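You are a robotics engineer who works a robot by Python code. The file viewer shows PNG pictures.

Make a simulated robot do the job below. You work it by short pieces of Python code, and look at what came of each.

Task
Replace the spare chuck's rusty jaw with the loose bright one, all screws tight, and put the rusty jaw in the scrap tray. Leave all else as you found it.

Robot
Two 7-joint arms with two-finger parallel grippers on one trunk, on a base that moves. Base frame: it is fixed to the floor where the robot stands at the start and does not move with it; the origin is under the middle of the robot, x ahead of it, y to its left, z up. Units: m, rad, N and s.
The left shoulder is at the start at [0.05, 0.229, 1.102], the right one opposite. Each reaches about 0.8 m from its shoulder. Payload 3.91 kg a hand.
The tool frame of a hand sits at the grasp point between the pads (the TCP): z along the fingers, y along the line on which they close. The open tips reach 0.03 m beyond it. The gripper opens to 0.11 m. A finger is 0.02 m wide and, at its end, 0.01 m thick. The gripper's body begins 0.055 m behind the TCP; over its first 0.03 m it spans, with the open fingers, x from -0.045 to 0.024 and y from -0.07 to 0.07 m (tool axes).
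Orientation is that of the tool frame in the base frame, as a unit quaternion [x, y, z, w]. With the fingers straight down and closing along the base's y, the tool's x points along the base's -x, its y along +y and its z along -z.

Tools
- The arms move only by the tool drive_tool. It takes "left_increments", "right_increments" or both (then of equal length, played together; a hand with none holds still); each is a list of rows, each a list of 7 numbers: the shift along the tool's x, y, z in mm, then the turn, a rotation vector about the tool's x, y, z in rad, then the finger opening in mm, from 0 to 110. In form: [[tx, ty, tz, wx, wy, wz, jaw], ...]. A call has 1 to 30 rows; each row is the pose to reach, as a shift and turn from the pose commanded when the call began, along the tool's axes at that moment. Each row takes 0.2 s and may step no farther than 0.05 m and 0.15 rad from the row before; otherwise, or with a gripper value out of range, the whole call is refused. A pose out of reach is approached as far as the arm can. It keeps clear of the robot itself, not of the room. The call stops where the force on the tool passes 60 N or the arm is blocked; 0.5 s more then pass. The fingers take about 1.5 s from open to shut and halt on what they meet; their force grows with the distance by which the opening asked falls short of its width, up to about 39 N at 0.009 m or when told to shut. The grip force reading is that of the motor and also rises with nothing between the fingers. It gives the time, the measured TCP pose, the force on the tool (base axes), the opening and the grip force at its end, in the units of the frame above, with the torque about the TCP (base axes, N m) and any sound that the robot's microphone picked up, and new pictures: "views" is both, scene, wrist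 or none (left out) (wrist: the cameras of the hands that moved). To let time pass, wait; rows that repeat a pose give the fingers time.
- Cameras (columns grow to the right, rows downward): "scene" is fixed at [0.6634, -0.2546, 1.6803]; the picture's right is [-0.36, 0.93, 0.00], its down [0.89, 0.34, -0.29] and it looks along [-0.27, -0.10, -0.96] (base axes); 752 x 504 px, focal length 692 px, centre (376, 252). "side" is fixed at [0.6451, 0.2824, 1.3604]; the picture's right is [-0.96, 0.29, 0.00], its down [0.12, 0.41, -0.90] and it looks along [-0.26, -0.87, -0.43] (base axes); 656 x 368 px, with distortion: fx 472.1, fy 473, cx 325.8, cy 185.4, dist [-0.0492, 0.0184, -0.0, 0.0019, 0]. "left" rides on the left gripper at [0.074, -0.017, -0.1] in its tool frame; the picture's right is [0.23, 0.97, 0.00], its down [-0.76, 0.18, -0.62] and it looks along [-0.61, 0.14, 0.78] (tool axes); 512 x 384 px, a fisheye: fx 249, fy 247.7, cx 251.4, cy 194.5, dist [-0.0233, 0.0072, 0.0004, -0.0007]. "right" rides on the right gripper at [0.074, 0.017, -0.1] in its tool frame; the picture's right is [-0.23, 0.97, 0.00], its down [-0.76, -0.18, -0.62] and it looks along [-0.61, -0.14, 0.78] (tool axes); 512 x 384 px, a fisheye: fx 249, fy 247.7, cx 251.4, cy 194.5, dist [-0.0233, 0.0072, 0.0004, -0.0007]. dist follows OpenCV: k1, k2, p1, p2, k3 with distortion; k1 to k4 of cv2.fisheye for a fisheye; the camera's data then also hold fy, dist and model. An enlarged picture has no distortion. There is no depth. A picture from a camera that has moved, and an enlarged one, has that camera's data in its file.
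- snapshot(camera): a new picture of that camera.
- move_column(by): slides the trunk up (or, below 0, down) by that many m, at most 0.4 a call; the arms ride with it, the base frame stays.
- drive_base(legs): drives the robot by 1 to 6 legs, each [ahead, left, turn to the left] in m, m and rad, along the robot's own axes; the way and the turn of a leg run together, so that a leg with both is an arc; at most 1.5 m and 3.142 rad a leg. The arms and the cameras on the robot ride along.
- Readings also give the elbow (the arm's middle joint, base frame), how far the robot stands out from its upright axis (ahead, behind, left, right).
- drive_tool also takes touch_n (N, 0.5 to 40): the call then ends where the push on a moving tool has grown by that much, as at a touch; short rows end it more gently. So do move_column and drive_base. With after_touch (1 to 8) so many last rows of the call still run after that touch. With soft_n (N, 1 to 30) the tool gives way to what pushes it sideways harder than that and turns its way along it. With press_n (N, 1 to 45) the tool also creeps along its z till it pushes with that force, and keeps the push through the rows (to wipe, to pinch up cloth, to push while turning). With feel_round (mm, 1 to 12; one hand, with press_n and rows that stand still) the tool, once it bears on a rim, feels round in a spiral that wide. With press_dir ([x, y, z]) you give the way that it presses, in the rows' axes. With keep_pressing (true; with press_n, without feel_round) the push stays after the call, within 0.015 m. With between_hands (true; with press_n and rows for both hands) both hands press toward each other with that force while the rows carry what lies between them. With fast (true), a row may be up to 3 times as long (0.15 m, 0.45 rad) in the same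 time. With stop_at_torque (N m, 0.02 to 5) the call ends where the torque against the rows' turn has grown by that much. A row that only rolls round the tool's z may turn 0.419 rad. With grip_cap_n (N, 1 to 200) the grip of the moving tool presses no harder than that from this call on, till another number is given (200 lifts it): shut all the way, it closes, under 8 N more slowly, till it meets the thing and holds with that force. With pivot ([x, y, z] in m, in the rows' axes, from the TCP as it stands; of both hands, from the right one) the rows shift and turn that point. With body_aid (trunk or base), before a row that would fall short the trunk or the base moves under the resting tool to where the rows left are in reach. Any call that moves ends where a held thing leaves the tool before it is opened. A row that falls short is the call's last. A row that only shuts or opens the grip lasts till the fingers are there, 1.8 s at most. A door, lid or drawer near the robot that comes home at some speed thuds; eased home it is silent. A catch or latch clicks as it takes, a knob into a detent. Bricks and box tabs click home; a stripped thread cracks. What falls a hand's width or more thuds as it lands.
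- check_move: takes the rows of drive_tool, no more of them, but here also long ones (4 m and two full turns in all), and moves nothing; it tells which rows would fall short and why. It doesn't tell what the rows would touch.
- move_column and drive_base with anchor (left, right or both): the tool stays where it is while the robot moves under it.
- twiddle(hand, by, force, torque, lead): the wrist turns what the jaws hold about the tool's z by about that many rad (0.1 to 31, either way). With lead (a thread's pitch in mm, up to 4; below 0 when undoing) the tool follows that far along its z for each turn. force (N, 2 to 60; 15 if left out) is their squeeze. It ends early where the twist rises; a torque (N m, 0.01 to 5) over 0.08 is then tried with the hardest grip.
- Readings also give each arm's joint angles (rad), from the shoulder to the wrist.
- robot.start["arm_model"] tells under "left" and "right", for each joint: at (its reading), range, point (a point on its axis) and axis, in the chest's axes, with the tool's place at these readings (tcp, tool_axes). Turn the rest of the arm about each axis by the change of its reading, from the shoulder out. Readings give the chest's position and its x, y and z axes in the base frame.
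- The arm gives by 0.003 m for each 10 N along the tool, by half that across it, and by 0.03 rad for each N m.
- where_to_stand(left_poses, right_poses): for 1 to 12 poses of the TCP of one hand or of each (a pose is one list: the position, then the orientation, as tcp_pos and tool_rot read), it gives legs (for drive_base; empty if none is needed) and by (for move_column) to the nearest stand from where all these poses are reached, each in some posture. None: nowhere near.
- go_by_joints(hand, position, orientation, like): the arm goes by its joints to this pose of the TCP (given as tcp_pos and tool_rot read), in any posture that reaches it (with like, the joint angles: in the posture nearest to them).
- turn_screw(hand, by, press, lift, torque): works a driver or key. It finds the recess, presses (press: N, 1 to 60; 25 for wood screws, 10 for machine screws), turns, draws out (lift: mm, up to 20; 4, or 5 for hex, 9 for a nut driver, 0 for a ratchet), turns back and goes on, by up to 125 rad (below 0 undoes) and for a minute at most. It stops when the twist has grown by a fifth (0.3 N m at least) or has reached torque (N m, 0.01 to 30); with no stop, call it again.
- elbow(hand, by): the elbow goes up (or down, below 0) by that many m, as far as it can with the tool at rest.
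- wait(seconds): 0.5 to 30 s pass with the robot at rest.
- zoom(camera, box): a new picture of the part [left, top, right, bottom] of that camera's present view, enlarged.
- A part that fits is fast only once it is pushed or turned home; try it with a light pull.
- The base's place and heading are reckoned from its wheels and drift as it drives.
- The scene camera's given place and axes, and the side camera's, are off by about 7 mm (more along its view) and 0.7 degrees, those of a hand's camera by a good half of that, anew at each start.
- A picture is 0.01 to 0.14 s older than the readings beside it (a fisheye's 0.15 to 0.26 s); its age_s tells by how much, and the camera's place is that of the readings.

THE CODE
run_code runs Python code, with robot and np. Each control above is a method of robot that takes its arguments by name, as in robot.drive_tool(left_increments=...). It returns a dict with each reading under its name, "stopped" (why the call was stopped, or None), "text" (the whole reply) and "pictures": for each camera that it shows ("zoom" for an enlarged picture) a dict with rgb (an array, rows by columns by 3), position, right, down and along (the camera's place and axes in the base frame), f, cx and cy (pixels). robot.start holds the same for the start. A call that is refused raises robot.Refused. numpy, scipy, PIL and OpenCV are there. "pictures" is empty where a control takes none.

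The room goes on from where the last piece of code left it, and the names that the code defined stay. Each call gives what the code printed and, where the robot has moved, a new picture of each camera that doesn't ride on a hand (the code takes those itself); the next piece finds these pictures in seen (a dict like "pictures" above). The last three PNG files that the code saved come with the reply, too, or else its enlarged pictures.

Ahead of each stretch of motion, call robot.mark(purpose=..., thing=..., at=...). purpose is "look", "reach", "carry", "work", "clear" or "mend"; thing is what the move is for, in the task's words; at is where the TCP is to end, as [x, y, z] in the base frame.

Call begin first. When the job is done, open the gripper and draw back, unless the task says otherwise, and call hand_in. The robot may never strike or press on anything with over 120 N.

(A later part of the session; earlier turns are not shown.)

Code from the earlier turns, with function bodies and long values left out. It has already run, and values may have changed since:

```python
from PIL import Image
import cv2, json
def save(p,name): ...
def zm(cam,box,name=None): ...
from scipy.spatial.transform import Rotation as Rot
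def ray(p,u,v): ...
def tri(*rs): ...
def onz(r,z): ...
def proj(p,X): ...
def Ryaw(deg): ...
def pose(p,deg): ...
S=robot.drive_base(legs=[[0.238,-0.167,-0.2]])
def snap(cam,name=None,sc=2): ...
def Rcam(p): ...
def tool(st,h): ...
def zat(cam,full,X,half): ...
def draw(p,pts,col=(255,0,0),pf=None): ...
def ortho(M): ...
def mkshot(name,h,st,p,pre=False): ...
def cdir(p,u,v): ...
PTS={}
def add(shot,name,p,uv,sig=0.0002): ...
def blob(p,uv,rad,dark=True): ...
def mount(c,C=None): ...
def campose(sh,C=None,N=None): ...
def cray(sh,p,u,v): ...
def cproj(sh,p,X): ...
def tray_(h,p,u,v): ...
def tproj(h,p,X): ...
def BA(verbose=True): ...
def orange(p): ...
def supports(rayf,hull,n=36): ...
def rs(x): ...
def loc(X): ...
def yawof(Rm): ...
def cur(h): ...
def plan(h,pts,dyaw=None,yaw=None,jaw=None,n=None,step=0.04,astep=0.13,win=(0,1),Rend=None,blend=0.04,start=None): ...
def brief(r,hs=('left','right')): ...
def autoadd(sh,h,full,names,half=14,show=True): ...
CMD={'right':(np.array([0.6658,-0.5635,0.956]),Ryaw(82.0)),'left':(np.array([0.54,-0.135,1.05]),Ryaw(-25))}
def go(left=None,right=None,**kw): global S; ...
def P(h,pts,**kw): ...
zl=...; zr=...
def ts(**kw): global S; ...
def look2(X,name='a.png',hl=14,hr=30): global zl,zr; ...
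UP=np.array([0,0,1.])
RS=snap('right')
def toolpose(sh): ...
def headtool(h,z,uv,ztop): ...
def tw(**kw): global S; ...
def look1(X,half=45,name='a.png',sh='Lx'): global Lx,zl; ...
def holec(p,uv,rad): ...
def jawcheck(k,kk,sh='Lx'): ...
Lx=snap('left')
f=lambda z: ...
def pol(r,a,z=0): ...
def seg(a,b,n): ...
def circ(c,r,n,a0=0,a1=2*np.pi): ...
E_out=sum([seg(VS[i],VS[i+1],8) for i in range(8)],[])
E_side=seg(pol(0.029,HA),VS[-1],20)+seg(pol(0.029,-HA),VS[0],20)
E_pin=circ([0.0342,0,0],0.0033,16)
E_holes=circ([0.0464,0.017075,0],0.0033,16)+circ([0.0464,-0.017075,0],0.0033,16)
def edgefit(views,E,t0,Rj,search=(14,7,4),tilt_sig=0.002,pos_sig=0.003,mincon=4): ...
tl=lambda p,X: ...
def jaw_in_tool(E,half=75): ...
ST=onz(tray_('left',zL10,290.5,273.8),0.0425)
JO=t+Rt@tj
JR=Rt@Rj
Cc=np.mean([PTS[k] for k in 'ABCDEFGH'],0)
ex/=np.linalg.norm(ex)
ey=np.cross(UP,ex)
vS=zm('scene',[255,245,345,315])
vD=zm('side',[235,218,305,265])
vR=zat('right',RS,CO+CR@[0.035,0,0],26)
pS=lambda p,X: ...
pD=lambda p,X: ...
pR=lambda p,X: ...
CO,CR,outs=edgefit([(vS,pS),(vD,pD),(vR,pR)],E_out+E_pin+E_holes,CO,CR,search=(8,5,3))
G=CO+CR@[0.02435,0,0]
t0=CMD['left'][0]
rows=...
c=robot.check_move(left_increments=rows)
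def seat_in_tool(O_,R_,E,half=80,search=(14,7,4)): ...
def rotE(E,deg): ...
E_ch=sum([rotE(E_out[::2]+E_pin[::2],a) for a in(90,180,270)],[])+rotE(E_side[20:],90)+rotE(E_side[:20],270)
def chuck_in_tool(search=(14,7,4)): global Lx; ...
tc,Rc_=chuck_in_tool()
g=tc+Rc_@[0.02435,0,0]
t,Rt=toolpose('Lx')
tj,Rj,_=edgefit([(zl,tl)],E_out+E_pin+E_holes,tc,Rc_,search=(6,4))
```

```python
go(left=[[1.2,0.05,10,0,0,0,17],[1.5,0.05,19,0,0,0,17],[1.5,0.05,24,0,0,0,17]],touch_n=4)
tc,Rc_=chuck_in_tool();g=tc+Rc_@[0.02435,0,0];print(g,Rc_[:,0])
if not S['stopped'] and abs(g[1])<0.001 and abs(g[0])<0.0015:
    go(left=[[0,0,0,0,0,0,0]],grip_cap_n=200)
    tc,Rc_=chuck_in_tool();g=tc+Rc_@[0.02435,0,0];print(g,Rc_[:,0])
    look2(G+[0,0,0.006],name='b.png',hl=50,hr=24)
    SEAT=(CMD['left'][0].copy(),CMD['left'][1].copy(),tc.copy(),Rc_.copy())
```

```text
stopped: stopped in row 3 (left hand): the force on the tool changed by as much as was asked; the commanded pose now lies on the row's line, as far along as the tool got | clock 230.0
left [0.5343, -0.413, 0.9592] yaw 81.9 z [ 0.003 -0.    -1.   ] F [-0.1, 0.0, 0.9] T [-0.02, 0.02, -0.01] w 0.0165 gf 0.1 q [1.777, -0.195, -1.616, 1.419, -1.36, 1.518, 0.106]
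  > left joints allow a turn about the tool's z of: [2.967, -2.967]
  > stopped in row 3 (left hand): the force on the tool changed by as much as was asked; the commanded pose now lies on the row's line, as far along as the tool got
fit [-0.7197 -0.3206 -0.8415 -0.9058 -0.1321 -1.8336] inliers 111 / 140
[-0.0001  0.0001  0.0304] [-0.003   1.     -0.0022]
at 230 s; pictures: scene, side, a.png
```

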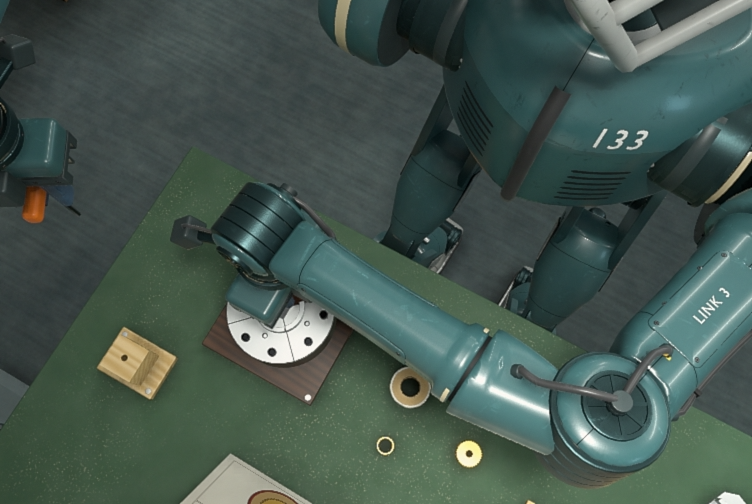

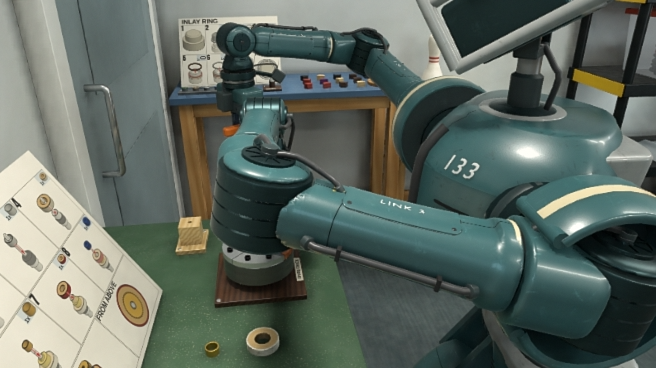

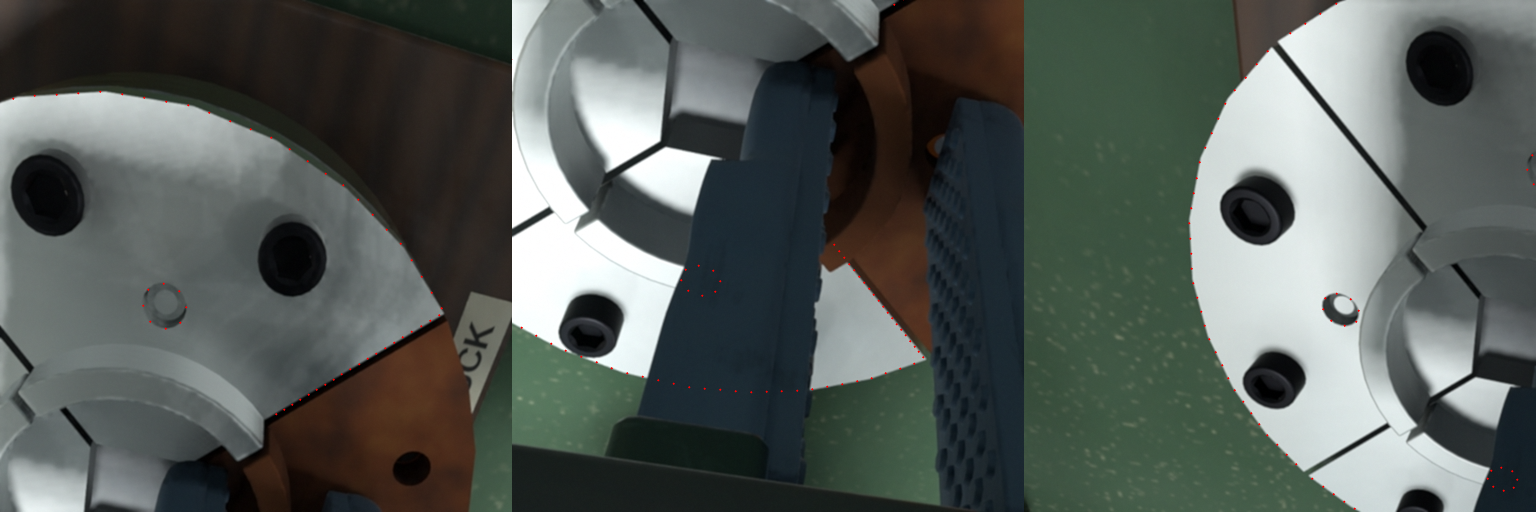

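```python
go(left=[[0,0,-1.3,0,0,0,13],[0,0,-1.3,0,0,0,0]],grip_cap_n=200)
tc,Rc_=chuck_in_tool();g=tc+Rc_@[0.02435,0,0];print(g,Rc_[:,0])
look2(G+[0,0,0.006],name='b.png',hl=50,hr=24)
SEAT=(CMD['left'][0].copy(),CMD['left'][1].copy(),tc.copy(),Rc_.copy())
T0,T1,T2=PTS['t0'],PTS['t1'],PTS['t2'];print(T0,T1,T2)
t0=CMD['left'][0]
for X in([0.885,0.115],[0.90,0.11]):
    rows=P('left',[[t0[0],t0[1],1.02],[0.66,0.02,1.02],[0.78,0.11,1.0],X+[0.98],X+[0.903]],yaw=262,dyaw=180,blend=0.03,win=(0.08,0.9),astep=0.145)
    print(len(rows),robot.check_move(left_increments=rows)['text'])
```

```text
stopped: None | clock 230.6
left [0.5355, -0.4144, 0.9597] yaw 81.9 z [ 0.003 -0.    -1.   ] F [0.0, -0.4, 1.2] T [0.03, -0.02, 0.01] w 0.0075 gf 38.8 q [1.777, -0.199, -1.616, 1.414, -1.36, 1.518, 0.103]
  > left joints allow a turn about the tool's z of: [2.967, -2.967]
fit [-0.1838 -0.6847 -0.7471 -1.3711  0.5251 -2.6863] inliers 113 / 140
[-0.0009  0.0006  0.0305] [-0.0031  1.     -0.0017]
[0.8323 0.0258 0.8844] [0.8549 0.2057 0.8895] [0.9906 0.1895 0.8885]
28 every row is in reach
28 every row is in reach
at 231 s; pictures: scene, side, a.png, b.png
```

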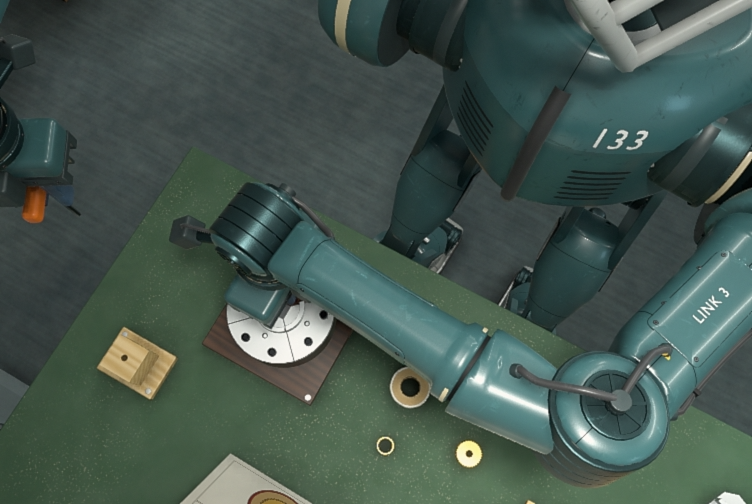

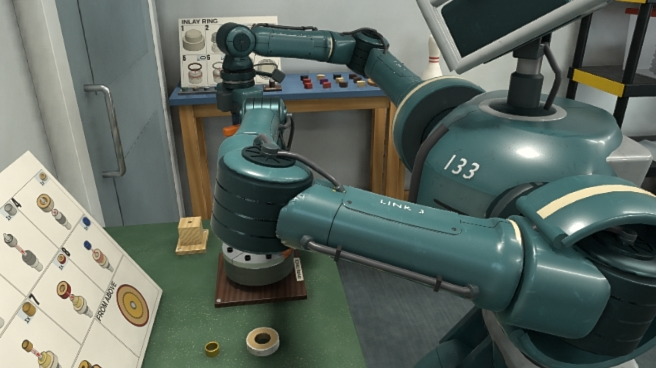

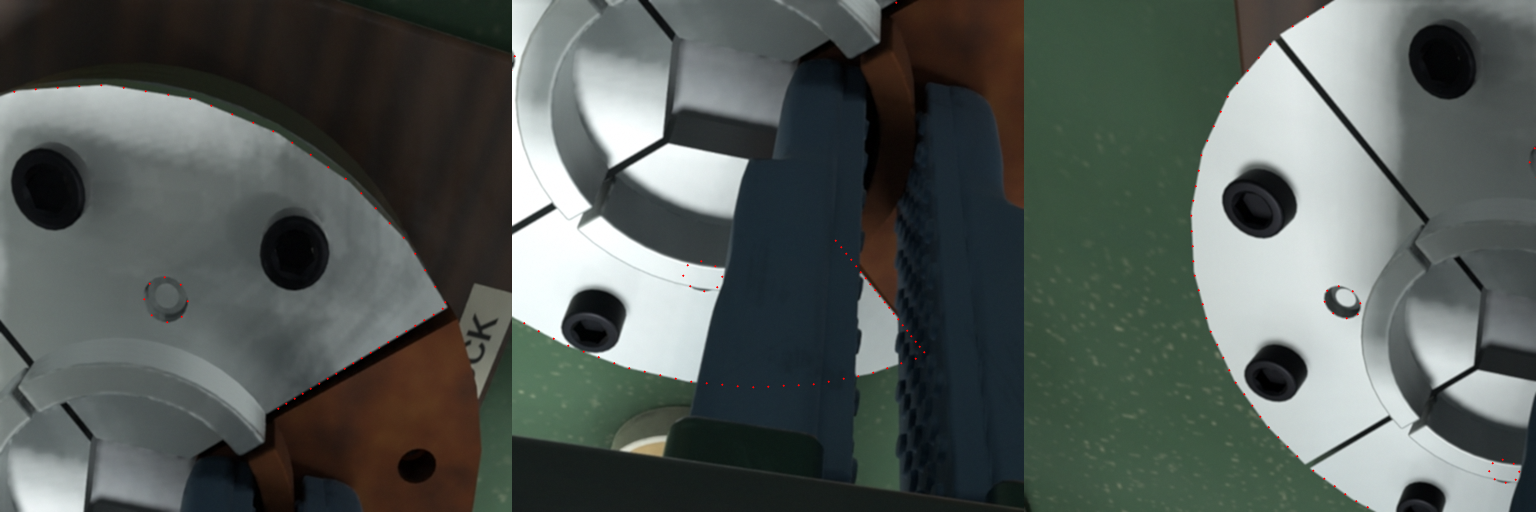

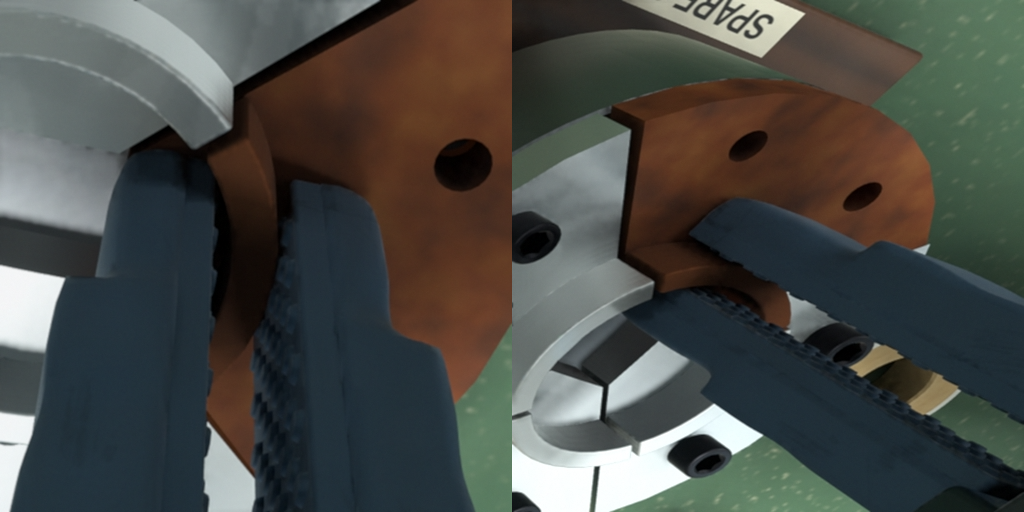

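```python
robot.mark(purpose='carry',thing='rusty jaw, to the scrap tray',at=[0.895,0.112,0.903])
go(left=[[0,0,-z,0,0,0,0] for z in(3,9,18,28,34)])
look2(G+[-0.012,0,0.034],name='b.png',hl=75,hr=27)
t,Rt=toolpose('Lx');pL=lambda p,X:cproj('Lx',p,X)
Rg=Rt@SEAT[3]@Rot.from_rotvec([0,-0.04,0]).as_matrix();tg=t+Rt@SEAT[2]
tj,Rj,outs=edgefit([(zl,pL),(zr,pR)],E_out+E_holes+E_side[:20],tg,Rg,search=(16,8,4),tilt_sig=0.1)
print(Rt.T@(tj+Rj@[0.02435,0,0]-t),Rt.T@Rj)
Image.fromarray(cv2.resize(np.hstack(outs),(1536,768),interpolation=cv2.INTER_AREA)).save('a.png')
```

```text
stopped: None | clock 232.0
left [0.5325, -0.4134, 0.9918] yaw 81.9 z [ 0.004  0.001 -1.   ] F [0.8, -0.1, -2.3] T [0.02, -0.04, 0.0] w 0.0075 gf 38.8 q [1.829, -0.201, -1.564, 1.393, -1.318, 1.573, 0.096]
  > left joints allow a turn about the tool's z of: [2.967, -3.142]
fit [ -1.1698   1.6746  -1.521   -0.5603  51.0168 -22.8779] inliers 108 / 157
[-0.003   0.002   0.0323] [[-0.026   0.9997 -0.0007]
 [ 0.9996  0.026   0.0093]
 [ 0.0093 -0.0004 -1.    ]]
at 232 s; pictures: scene, side, b.png, a.png
```

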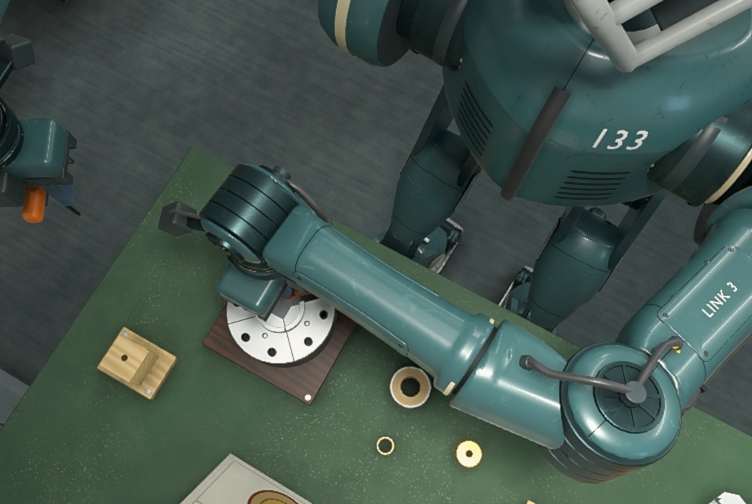

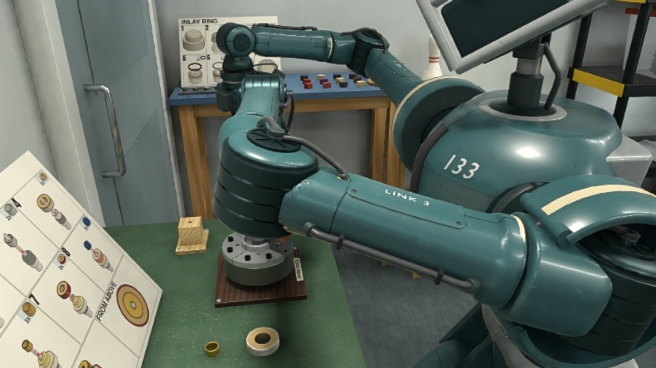

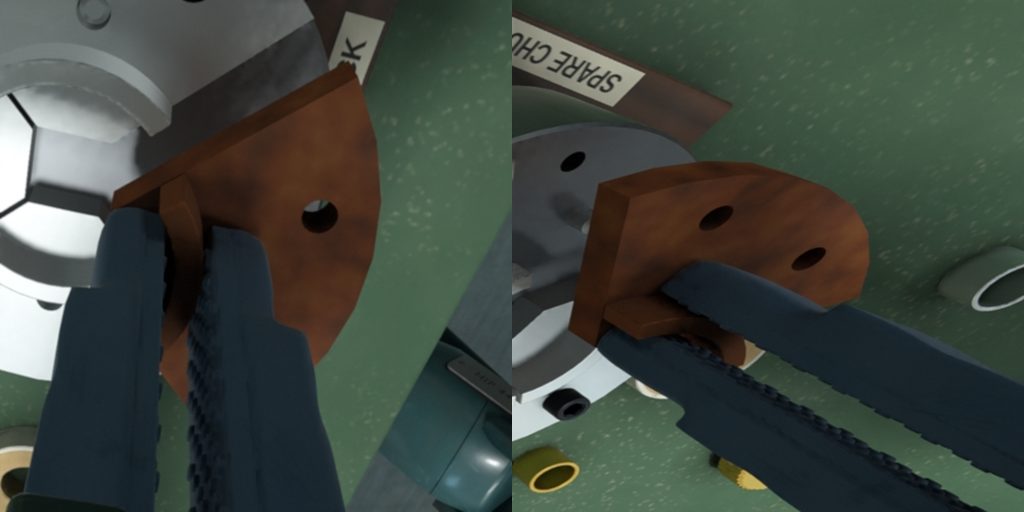

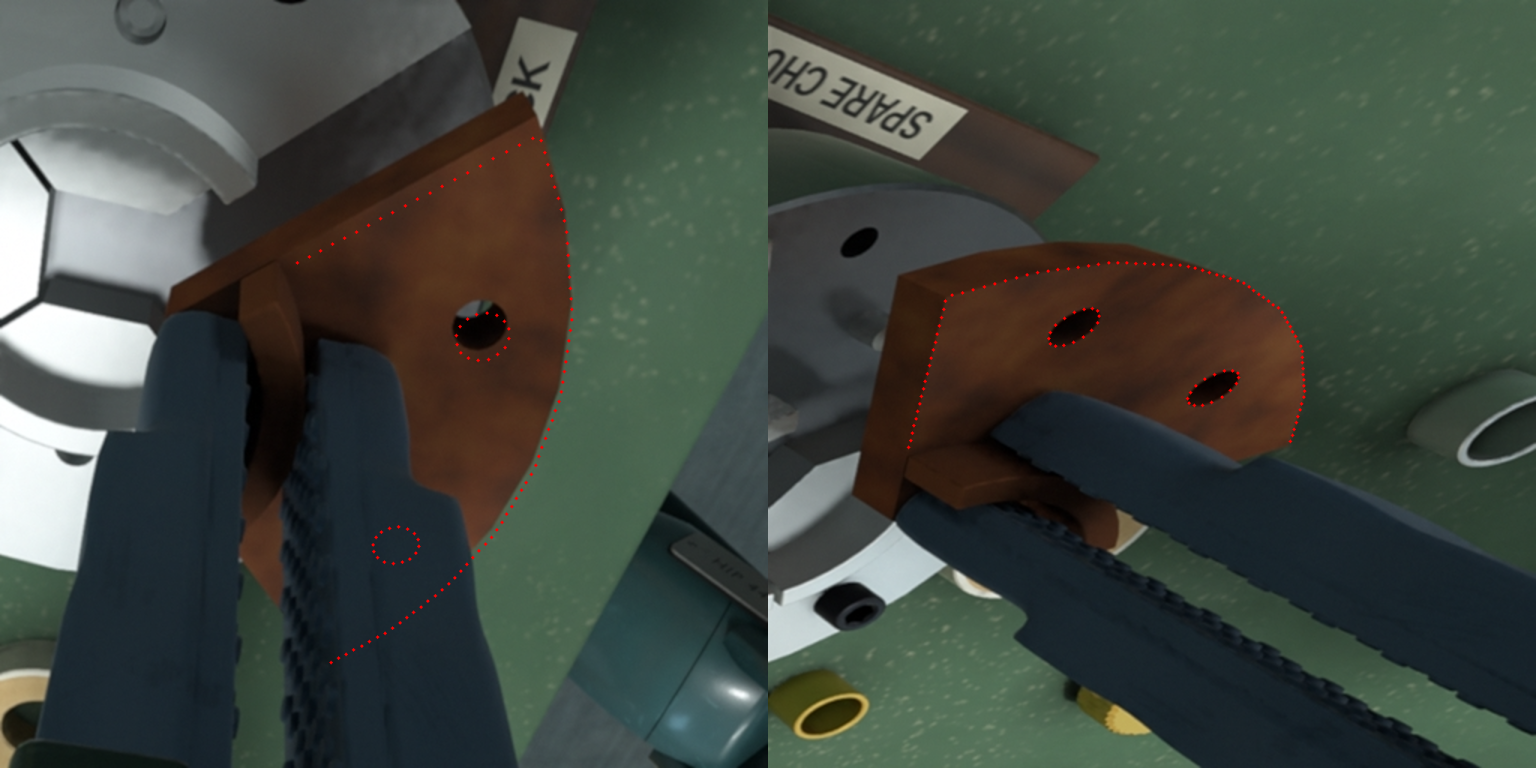

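```python
t0=CMD['left'][0]
rows=P('left',[[0.56,-0.33,1.015],[0.67,0.01,1.015],[0.78,0.105,1.0],[0.895,0.112,0.975]],yaw=262,dyaw=180,blend=0.06,win=(0.0,0.96),astep=0.145)
c=robot.check_move(left_increments=rows);print(len(rows),c['text'])
if 'every row' in c['text']:
    go(left=rows)
    Lt=snap('left');mkshot('Lt','left',S,Lt)
    im=draw(Lt,[T0,T1,T2,T0+T2-T1],(0,255,255),lambda p,X:cproj('Lt',p,X));Image.fromarray(im).resize((1024,768),Image.LANCZOS).save('L.png')
    vS2=zm('scene',[255,245,345,315],'a.png');vD2=zm('side',[235,218,305,265],'b.png')
```

```text
24 every row is in reach
stopped: None | clock 237.2
left [0.8949, 0.1118, 0.9712] yaw -98.0 z [-0.008  0.001 -1.   ] F [0.9, -0.1, -1.8] T [-0.01, 0.04, 0.02] w 0.0075 gf 38.9 q [1.777, 0.686, -1.843, 0.672, -1.361, 1.616, 1.616]
  > left joints allow a turn about the tool's z of: [4.538, -1.396]
at 237 s; pictures: scene, side, L.png, a.png, b.png
```

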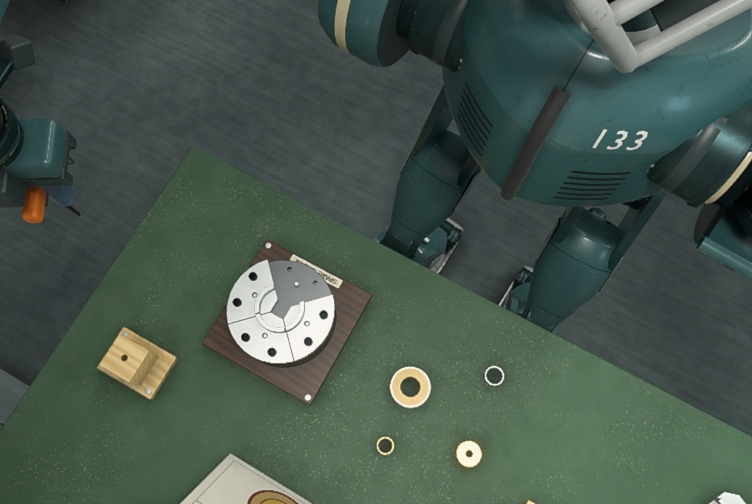

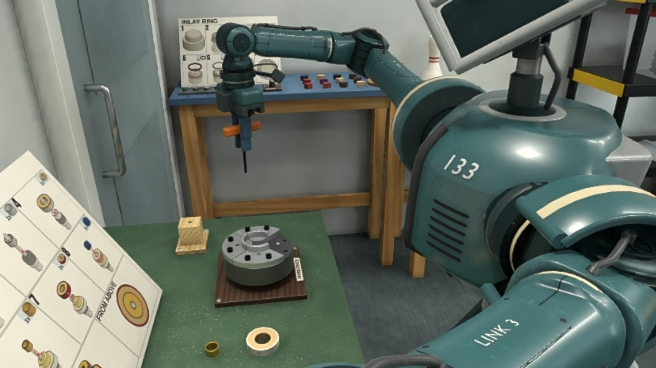

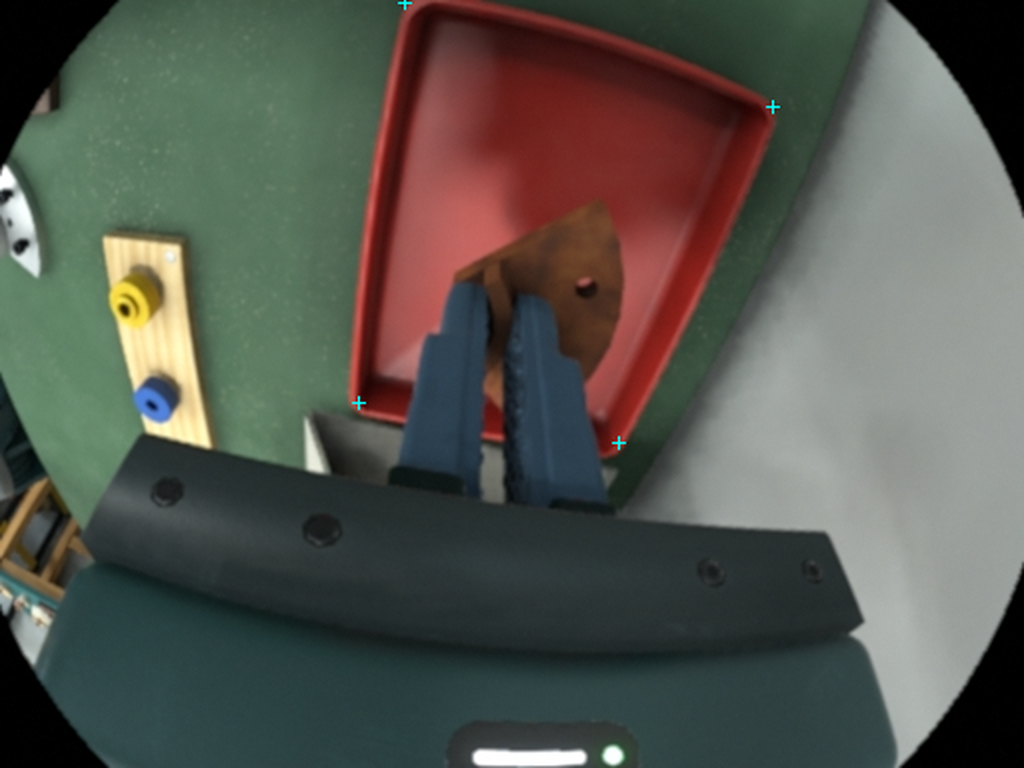

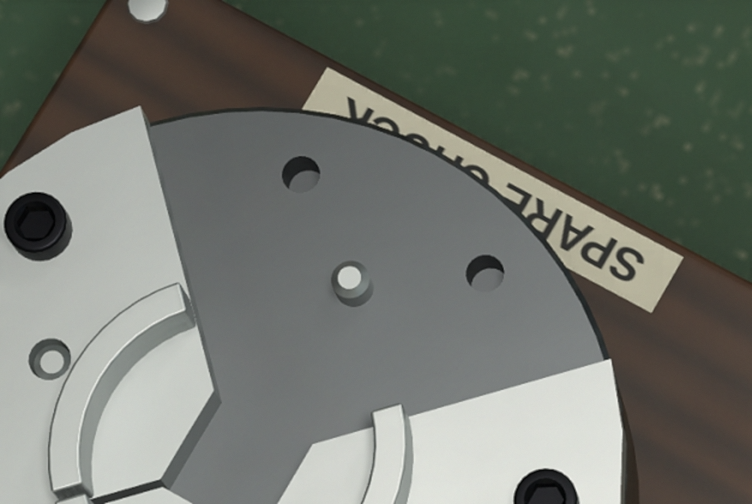

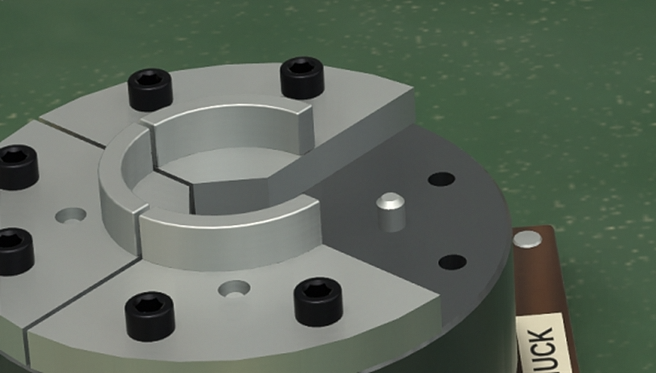

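```python
go(left=[[0,0,z,0,0,0,0] for z in(12,32,50,58)])
go(left=[[0,0,z,0,0,0,0] for z in(4,7,9,11,13,15,17)],touch_n=3)
snap('left','L.png');
```

```text
stopped: None | clock 238.4
left [0.8952, 0.1109, 0.9139] yaw -98.1 z [-0.008  0.003 -1.   ] F [0.0, 0.0, -1.1] T [0.02, 0.05, -0.01] w 0.0074 gf 38.4 q [1.679, 0.709, -1.841, 0.723, -1.365, 1.508, 1.641]
  > left joints allow a turn about the tool's z of: [4.538, -1.396]
stopped: stopped in row 6 (left hand): the force on the tool changed by as much as was asked; the commanded pose now lies on the row's line, as far along as the tool got | clock 240.2
left [0.8957, 0.111, 0.9027] yaw -98.1 z [-0.01   0.002 -1.   ] F [-0.1, 0.3, -1.3] T [0.0, 0.02, -0.02] w 0.0074 gf 39.0 q [1.658, 0.709, -1.84, 0.719, -1.367, 1.491, 1.637]
  > left joints allow a turn about the tool's z of: [4.538, -1.396]
  > stopped in row 6 (left hand): the force on the tool changed by as much as was asked; the commanded pose now lies on the row's line, as far along as the tool got
at 240 s; pictures: scene, side, L.png
```

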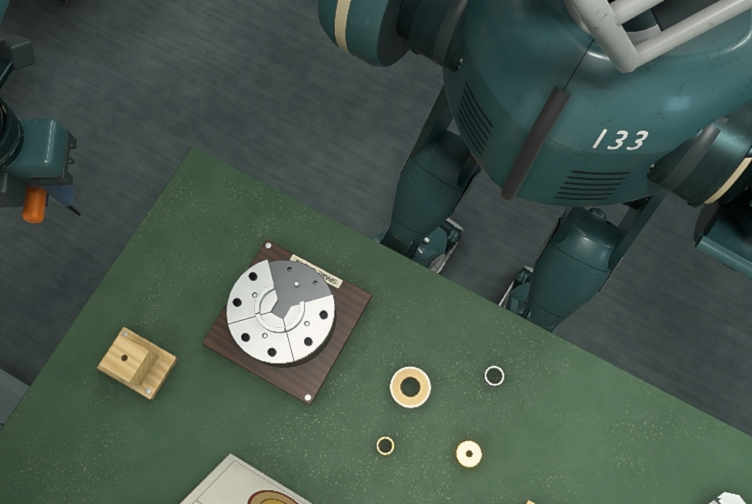

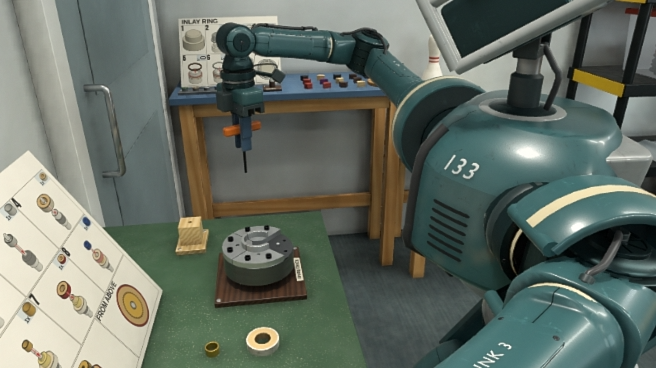

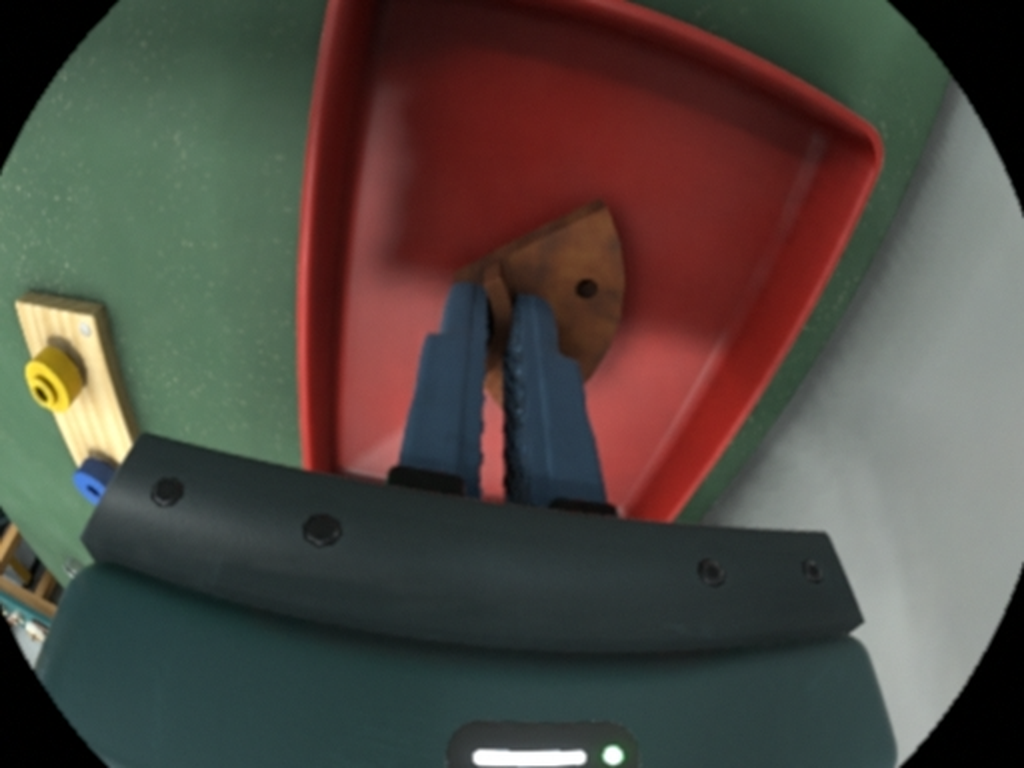

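```python
robot.mark(purpose='clear',thing='rusty jaw',at=(CMD['left'][0]).tolist())
go(left=[[0,0,0,0,0,0,16]])
snap('left','L.png')
JO[2]=0.868;GJ=JO+JR@[0.02435,0,0];t0=CMD['left'][0]
CMD['left']=(t0,Ryaw(262))
robot.mark(purpose='reach',thing='bright jaw',at=[GJ[0],GJ[1],0.8995])
rows=P('left',[[t0[0],t0[1],0.975],[0.66,0.09,0.97],[GJ[0],GJ[1],0.96],[GJ[0],GJ[1],0.92]],yaw=278.6,blend=0.04,win=(0.2,0.9),step=0.035)
c=robot.check_move(left_increments=rows);print(len(rows),c['text'])
if 'every row' in c['text']:
    go(left=rows)
    tj,Rj=jaw_in_tool(E_out+E_side+E_pin);print(tj+Rj@[0.02435,0,0],Rj)
```

```text
stopped: None | clock 240.8
left [0.8959, 0.1106, 0.9029] yaw -98.0 z [-0.001  0.004 -1.   ] F [-0.6, 0.2, -0.4] T [0.0, -0.04, 0.05] w 0.0164 gf 0.1 q [1.66, 0.712, -1.84, 0.73, -1.368, 1.484, 1.644]
  > left joints allow a turn about the tool's z of: [4.538, -1.396]
13 every row is in reach
stopped: None | clock 243.8
left [0.5829, 0.1273, 0.9217] yaw -81.5 z [-0.003 -0.    -1.   ] F [1.4, -0.2, 0.1] T [-0.01, 0.0, 0.01] w 0.0164 gf 0.0 q [1.99, 1.712, -1.913, 2.302, -1.562, 1.665, 2.534]
  > left joints allow a turn about the tool's z of: [5.411, -0.349]
fit [ 1.5712  0.0099  0.542  -0.28    0.366   0.6471] inliers 89 / 101
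[ 0.0006 -0.0002  0.0547] [[ 0.0038  1.     -0.0006]
 [ 1.     -0.0038 -0.0027]
 [-0.0027 -0.0005 -1.    ]]
at 244 s; pictures: scene, side, L.png, a.png
```

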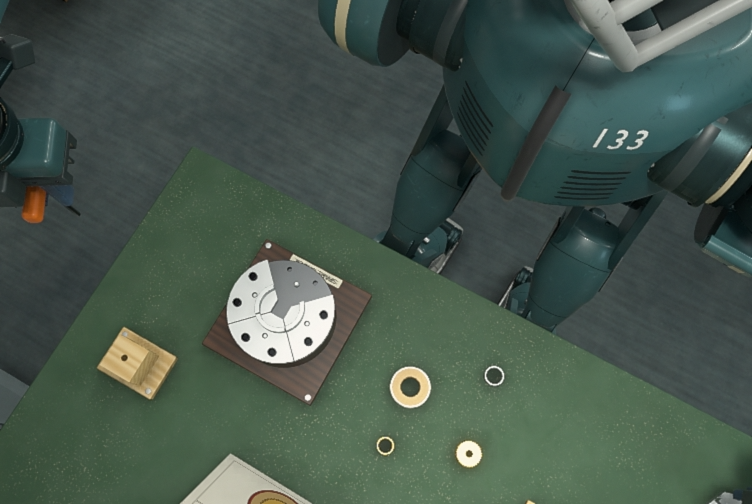

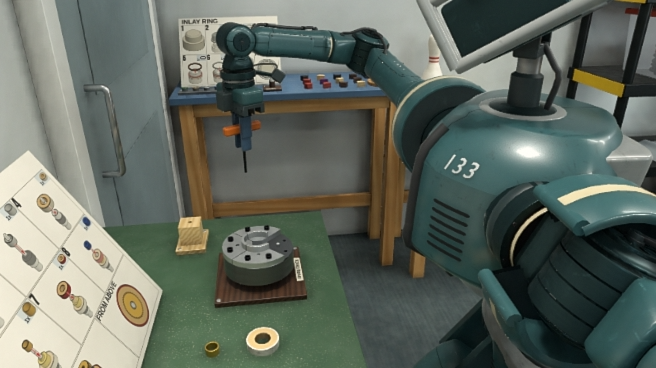

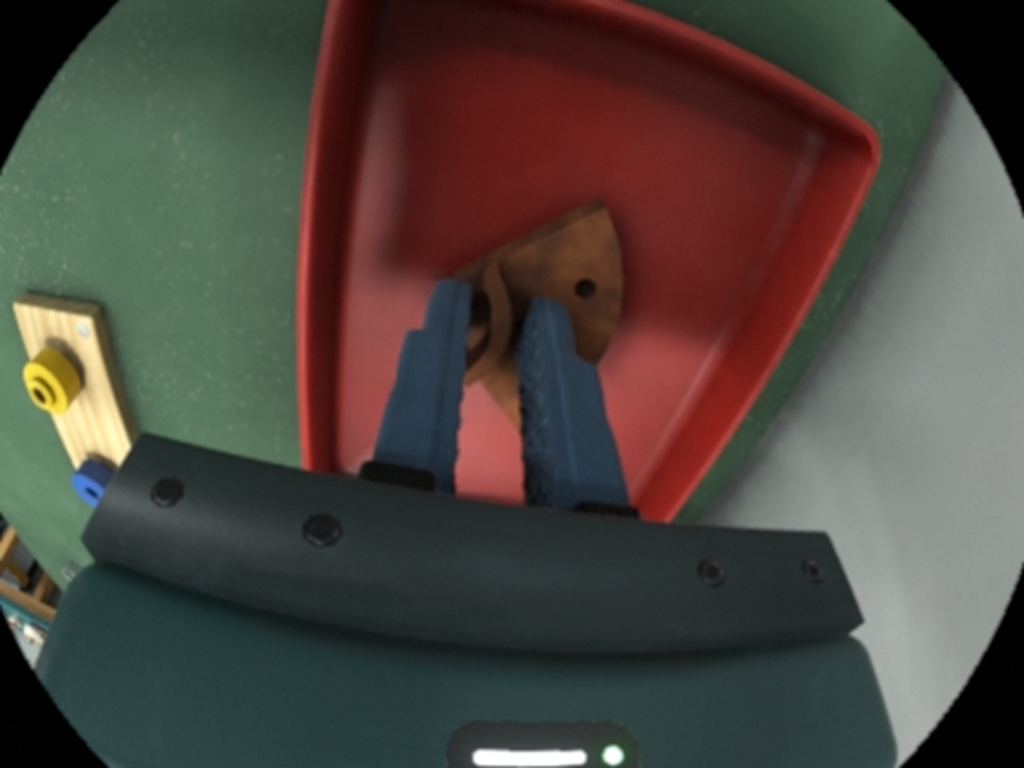

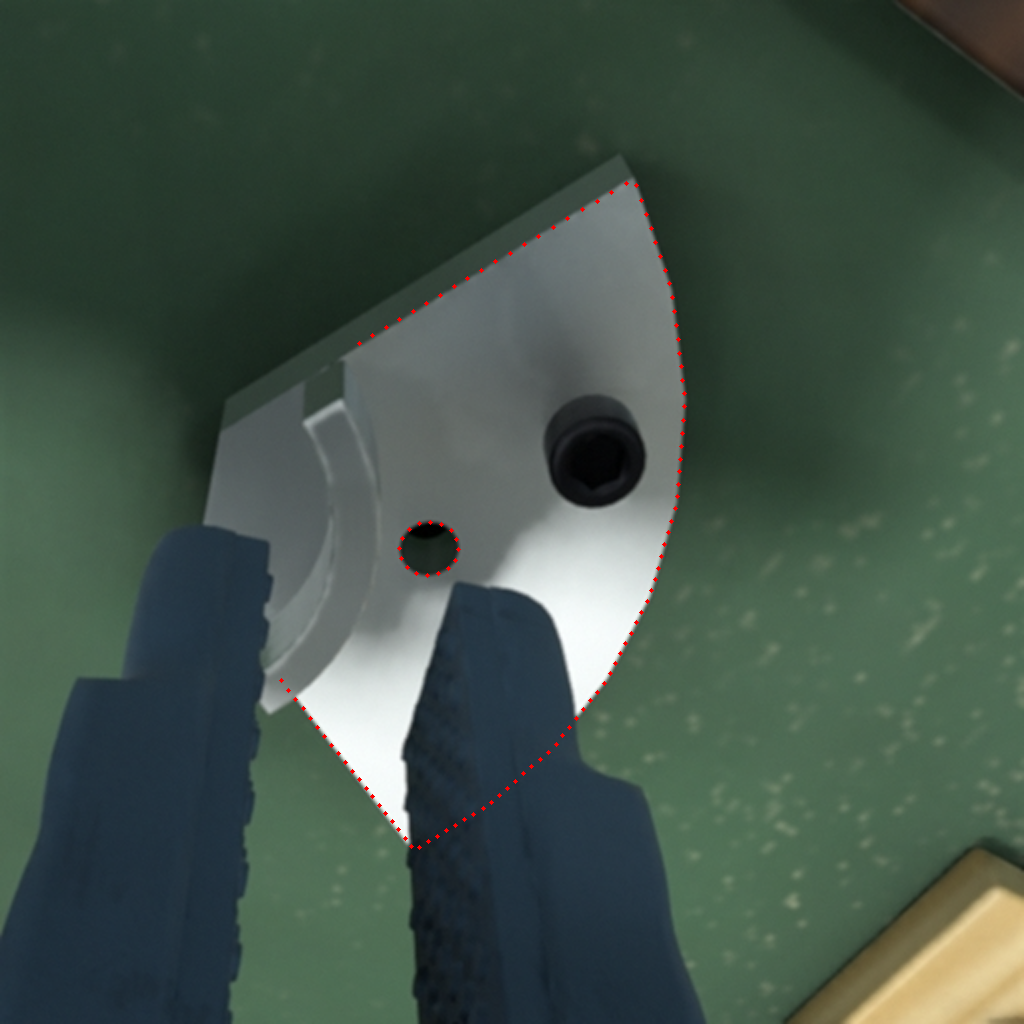

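```python
go(left=[[0.5,-0.5,10,0,0,0,16],[0.6,-0.6,18,0,0,0,16],[0.6,-0.6,22.3,0,0,0,16]],touch_n=4)
tj,Rj=jaw_in_tool(E_out+E_side+E_pin);g=tj+Rj@[0.02435,0,0];print(g)
if abs(g[1])<0.0015 and abs(g[0])<0.0015 and g[2]<0.0335:
    go(left=[[0,0,0,0,0,0,0]])
    look1(JO+JR@[0.04,0,0],80)
    tj,Rj,outs=edgefit([(zl,tl)],E_out+E_side+E_pin,tj,Rj,tilt_sig=0.05);Image.fromarray(outs[0]).save('a.png');print(tj+Rj@[0.02435,0,0],Rj)
```

```text
stopped: None | clock 245.1
left [0.5833, 0.1257, 0.9011] yaw -81.5 z [-0.005 -0.003 -1.   ] F [-0.3, 0.5, 0.2] T [0.02, 0.0, 0.02] w 0.0164 gf 0.1 q [1.937, 1.714, -1.951, 2.3, -1.614, 1.595, 2.531]
  > left joints allow a turn about the tool's z of: [5.411, -0.349]
fit [-0.3115 -0.2006 -0.7892 -0.4723  0.315   0.7858] inliers 73 / 87
[0.0004 0.     0.0319]
stopped: None | clock 245.6
left [0.5831, 0.1256, 0.9011] yaw -81.5 z [-0.006 -0.    -1.   ] F [0.0, 0.7, -0.4] T [0.0, -0.06, 0.0] w 0.0074 gf 39.0 q [1.937, 1.714, -1.951, 2.302, -1.614, 1.595, 2.531]
  > left joints allow a turn about the tool's z of: [5.411, -0.349]
fit [   2.809    -1.9265   -0.9647   55.6509 -117.0157   15.4559] inliers 48 / 65
[ 0.0035 -0.0021  0.0281] [[ 0.0153  0.9982 -0.0584]
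 [ 0.9924 -0.0223 -0.1214]
 [-0.1224 -0.0561 -0.9909]]
at 246 s; pictures: scene, side, a.png
```

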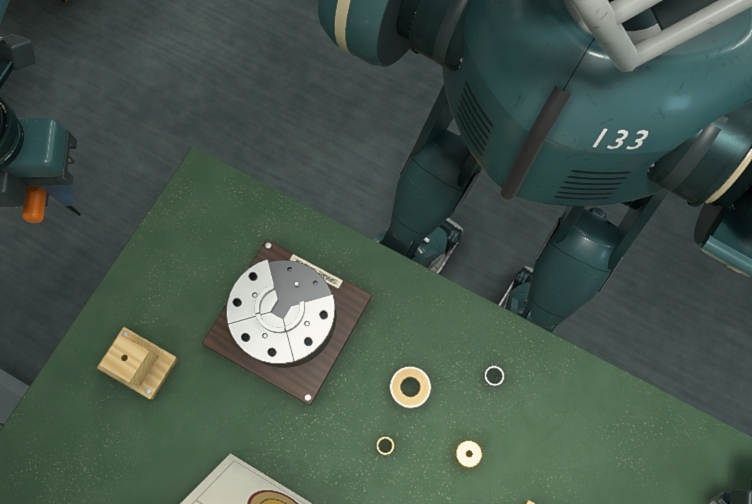

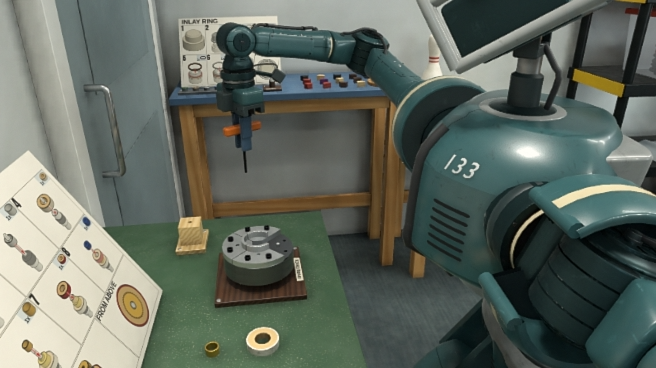

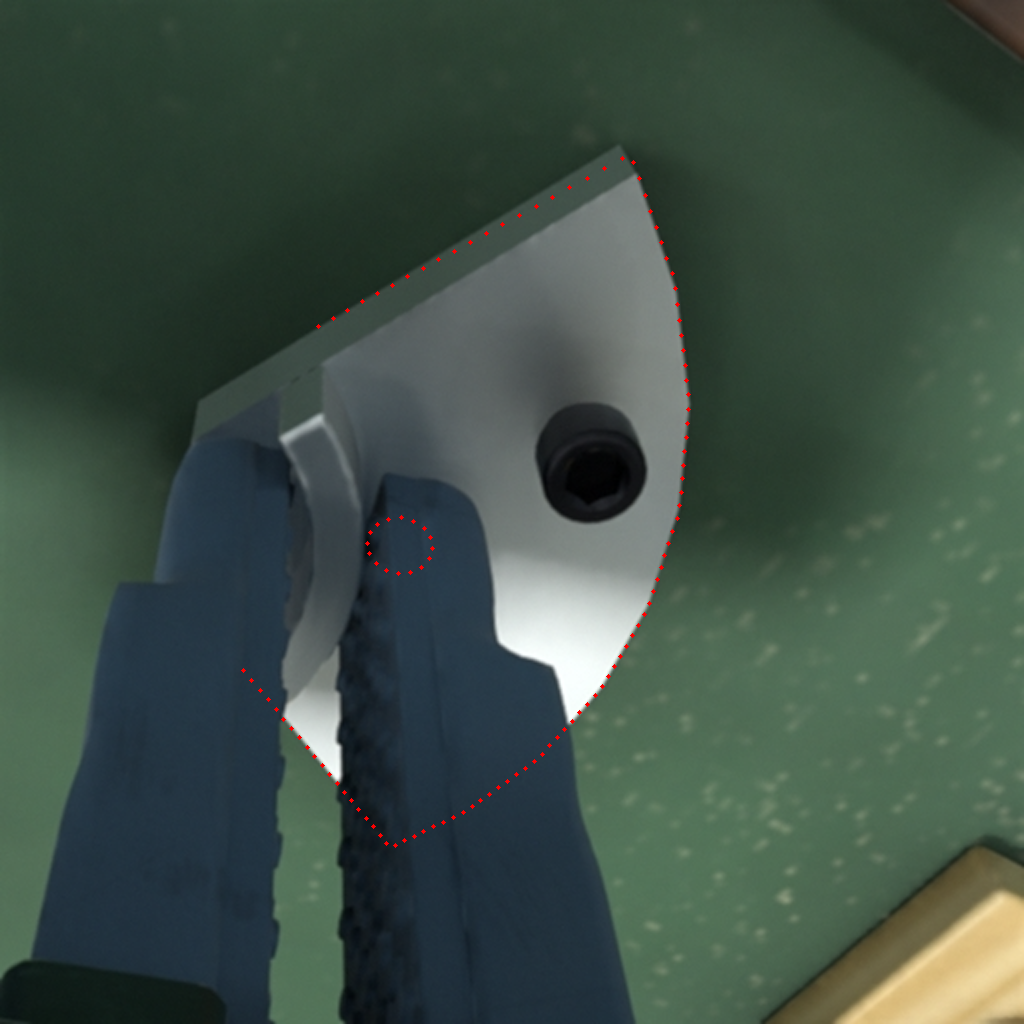

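```python
t0=CMD['left'][0];Gs=np.array([0.5345,-0.4135,0.9605])
robot.mark(purpose='carry',thing='bright jaw, to its seat on the chuck',at=Gs.tolist())
rows=P('left',[[t0[0],t0[1],0.965],[0.56,-0.22,1.015],[Gs[0],Gs[1],1.015],[Gs[0],Gs[1],0.99]],yaw=81.8,dyaw=-197,blend=0.035,win=(0.1,0.97),n=30)
c=robot.check_move(left_increments=rows);print(len(rows),c['text'])
if 'every row' in c['text']:
    go(left=rows)
    look2(G+[-0.012,0,0.024],name='b.png',hl=80,hr=27);zJl,zJr=zl,zr
    Image.fromarray(zl['rgb']).resize((1024,1024),Image.LANCZOS).save('b.png');Image.fromarray(zr['rgb']).resize((1024,1024),Image.LANCZOS).save('c.png')
    tc,Rc_=chuck_in_tool();print(tc+Rc_@[0.02435,0,0],Rc_)
```

```text
30 every row is in reach
stopped: None | clock 252.0
left [0.5334, -0.4143, 0.9917] yaw 81.6 z [-0.002 -0.001 -1.   ] F [0.3, 0.1, -2.1] T [-0.02, -0.03, 0.0] w 0.0072 gf 40.0 q [1.789, -0.202, -1.527, 1.384, -1.358, 1.611, 0.091]
  > left joints allow a turn about the tool's z of: [2.967, -3.142]
fit [-0.1706  0.9516  0.8523 -0.3131 -0.0572 -1.931 ] inliers 153 / 171
[-0.0016  0.0012  0.0648] [[ 0.003   1.     -0.0012]
 [ 1.     -0.003   0.0024]
 [ 0.0024 -0.0012 -1.    ]]
at 252 s; pictures: scene, side, b.png, c.png, a.png
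```

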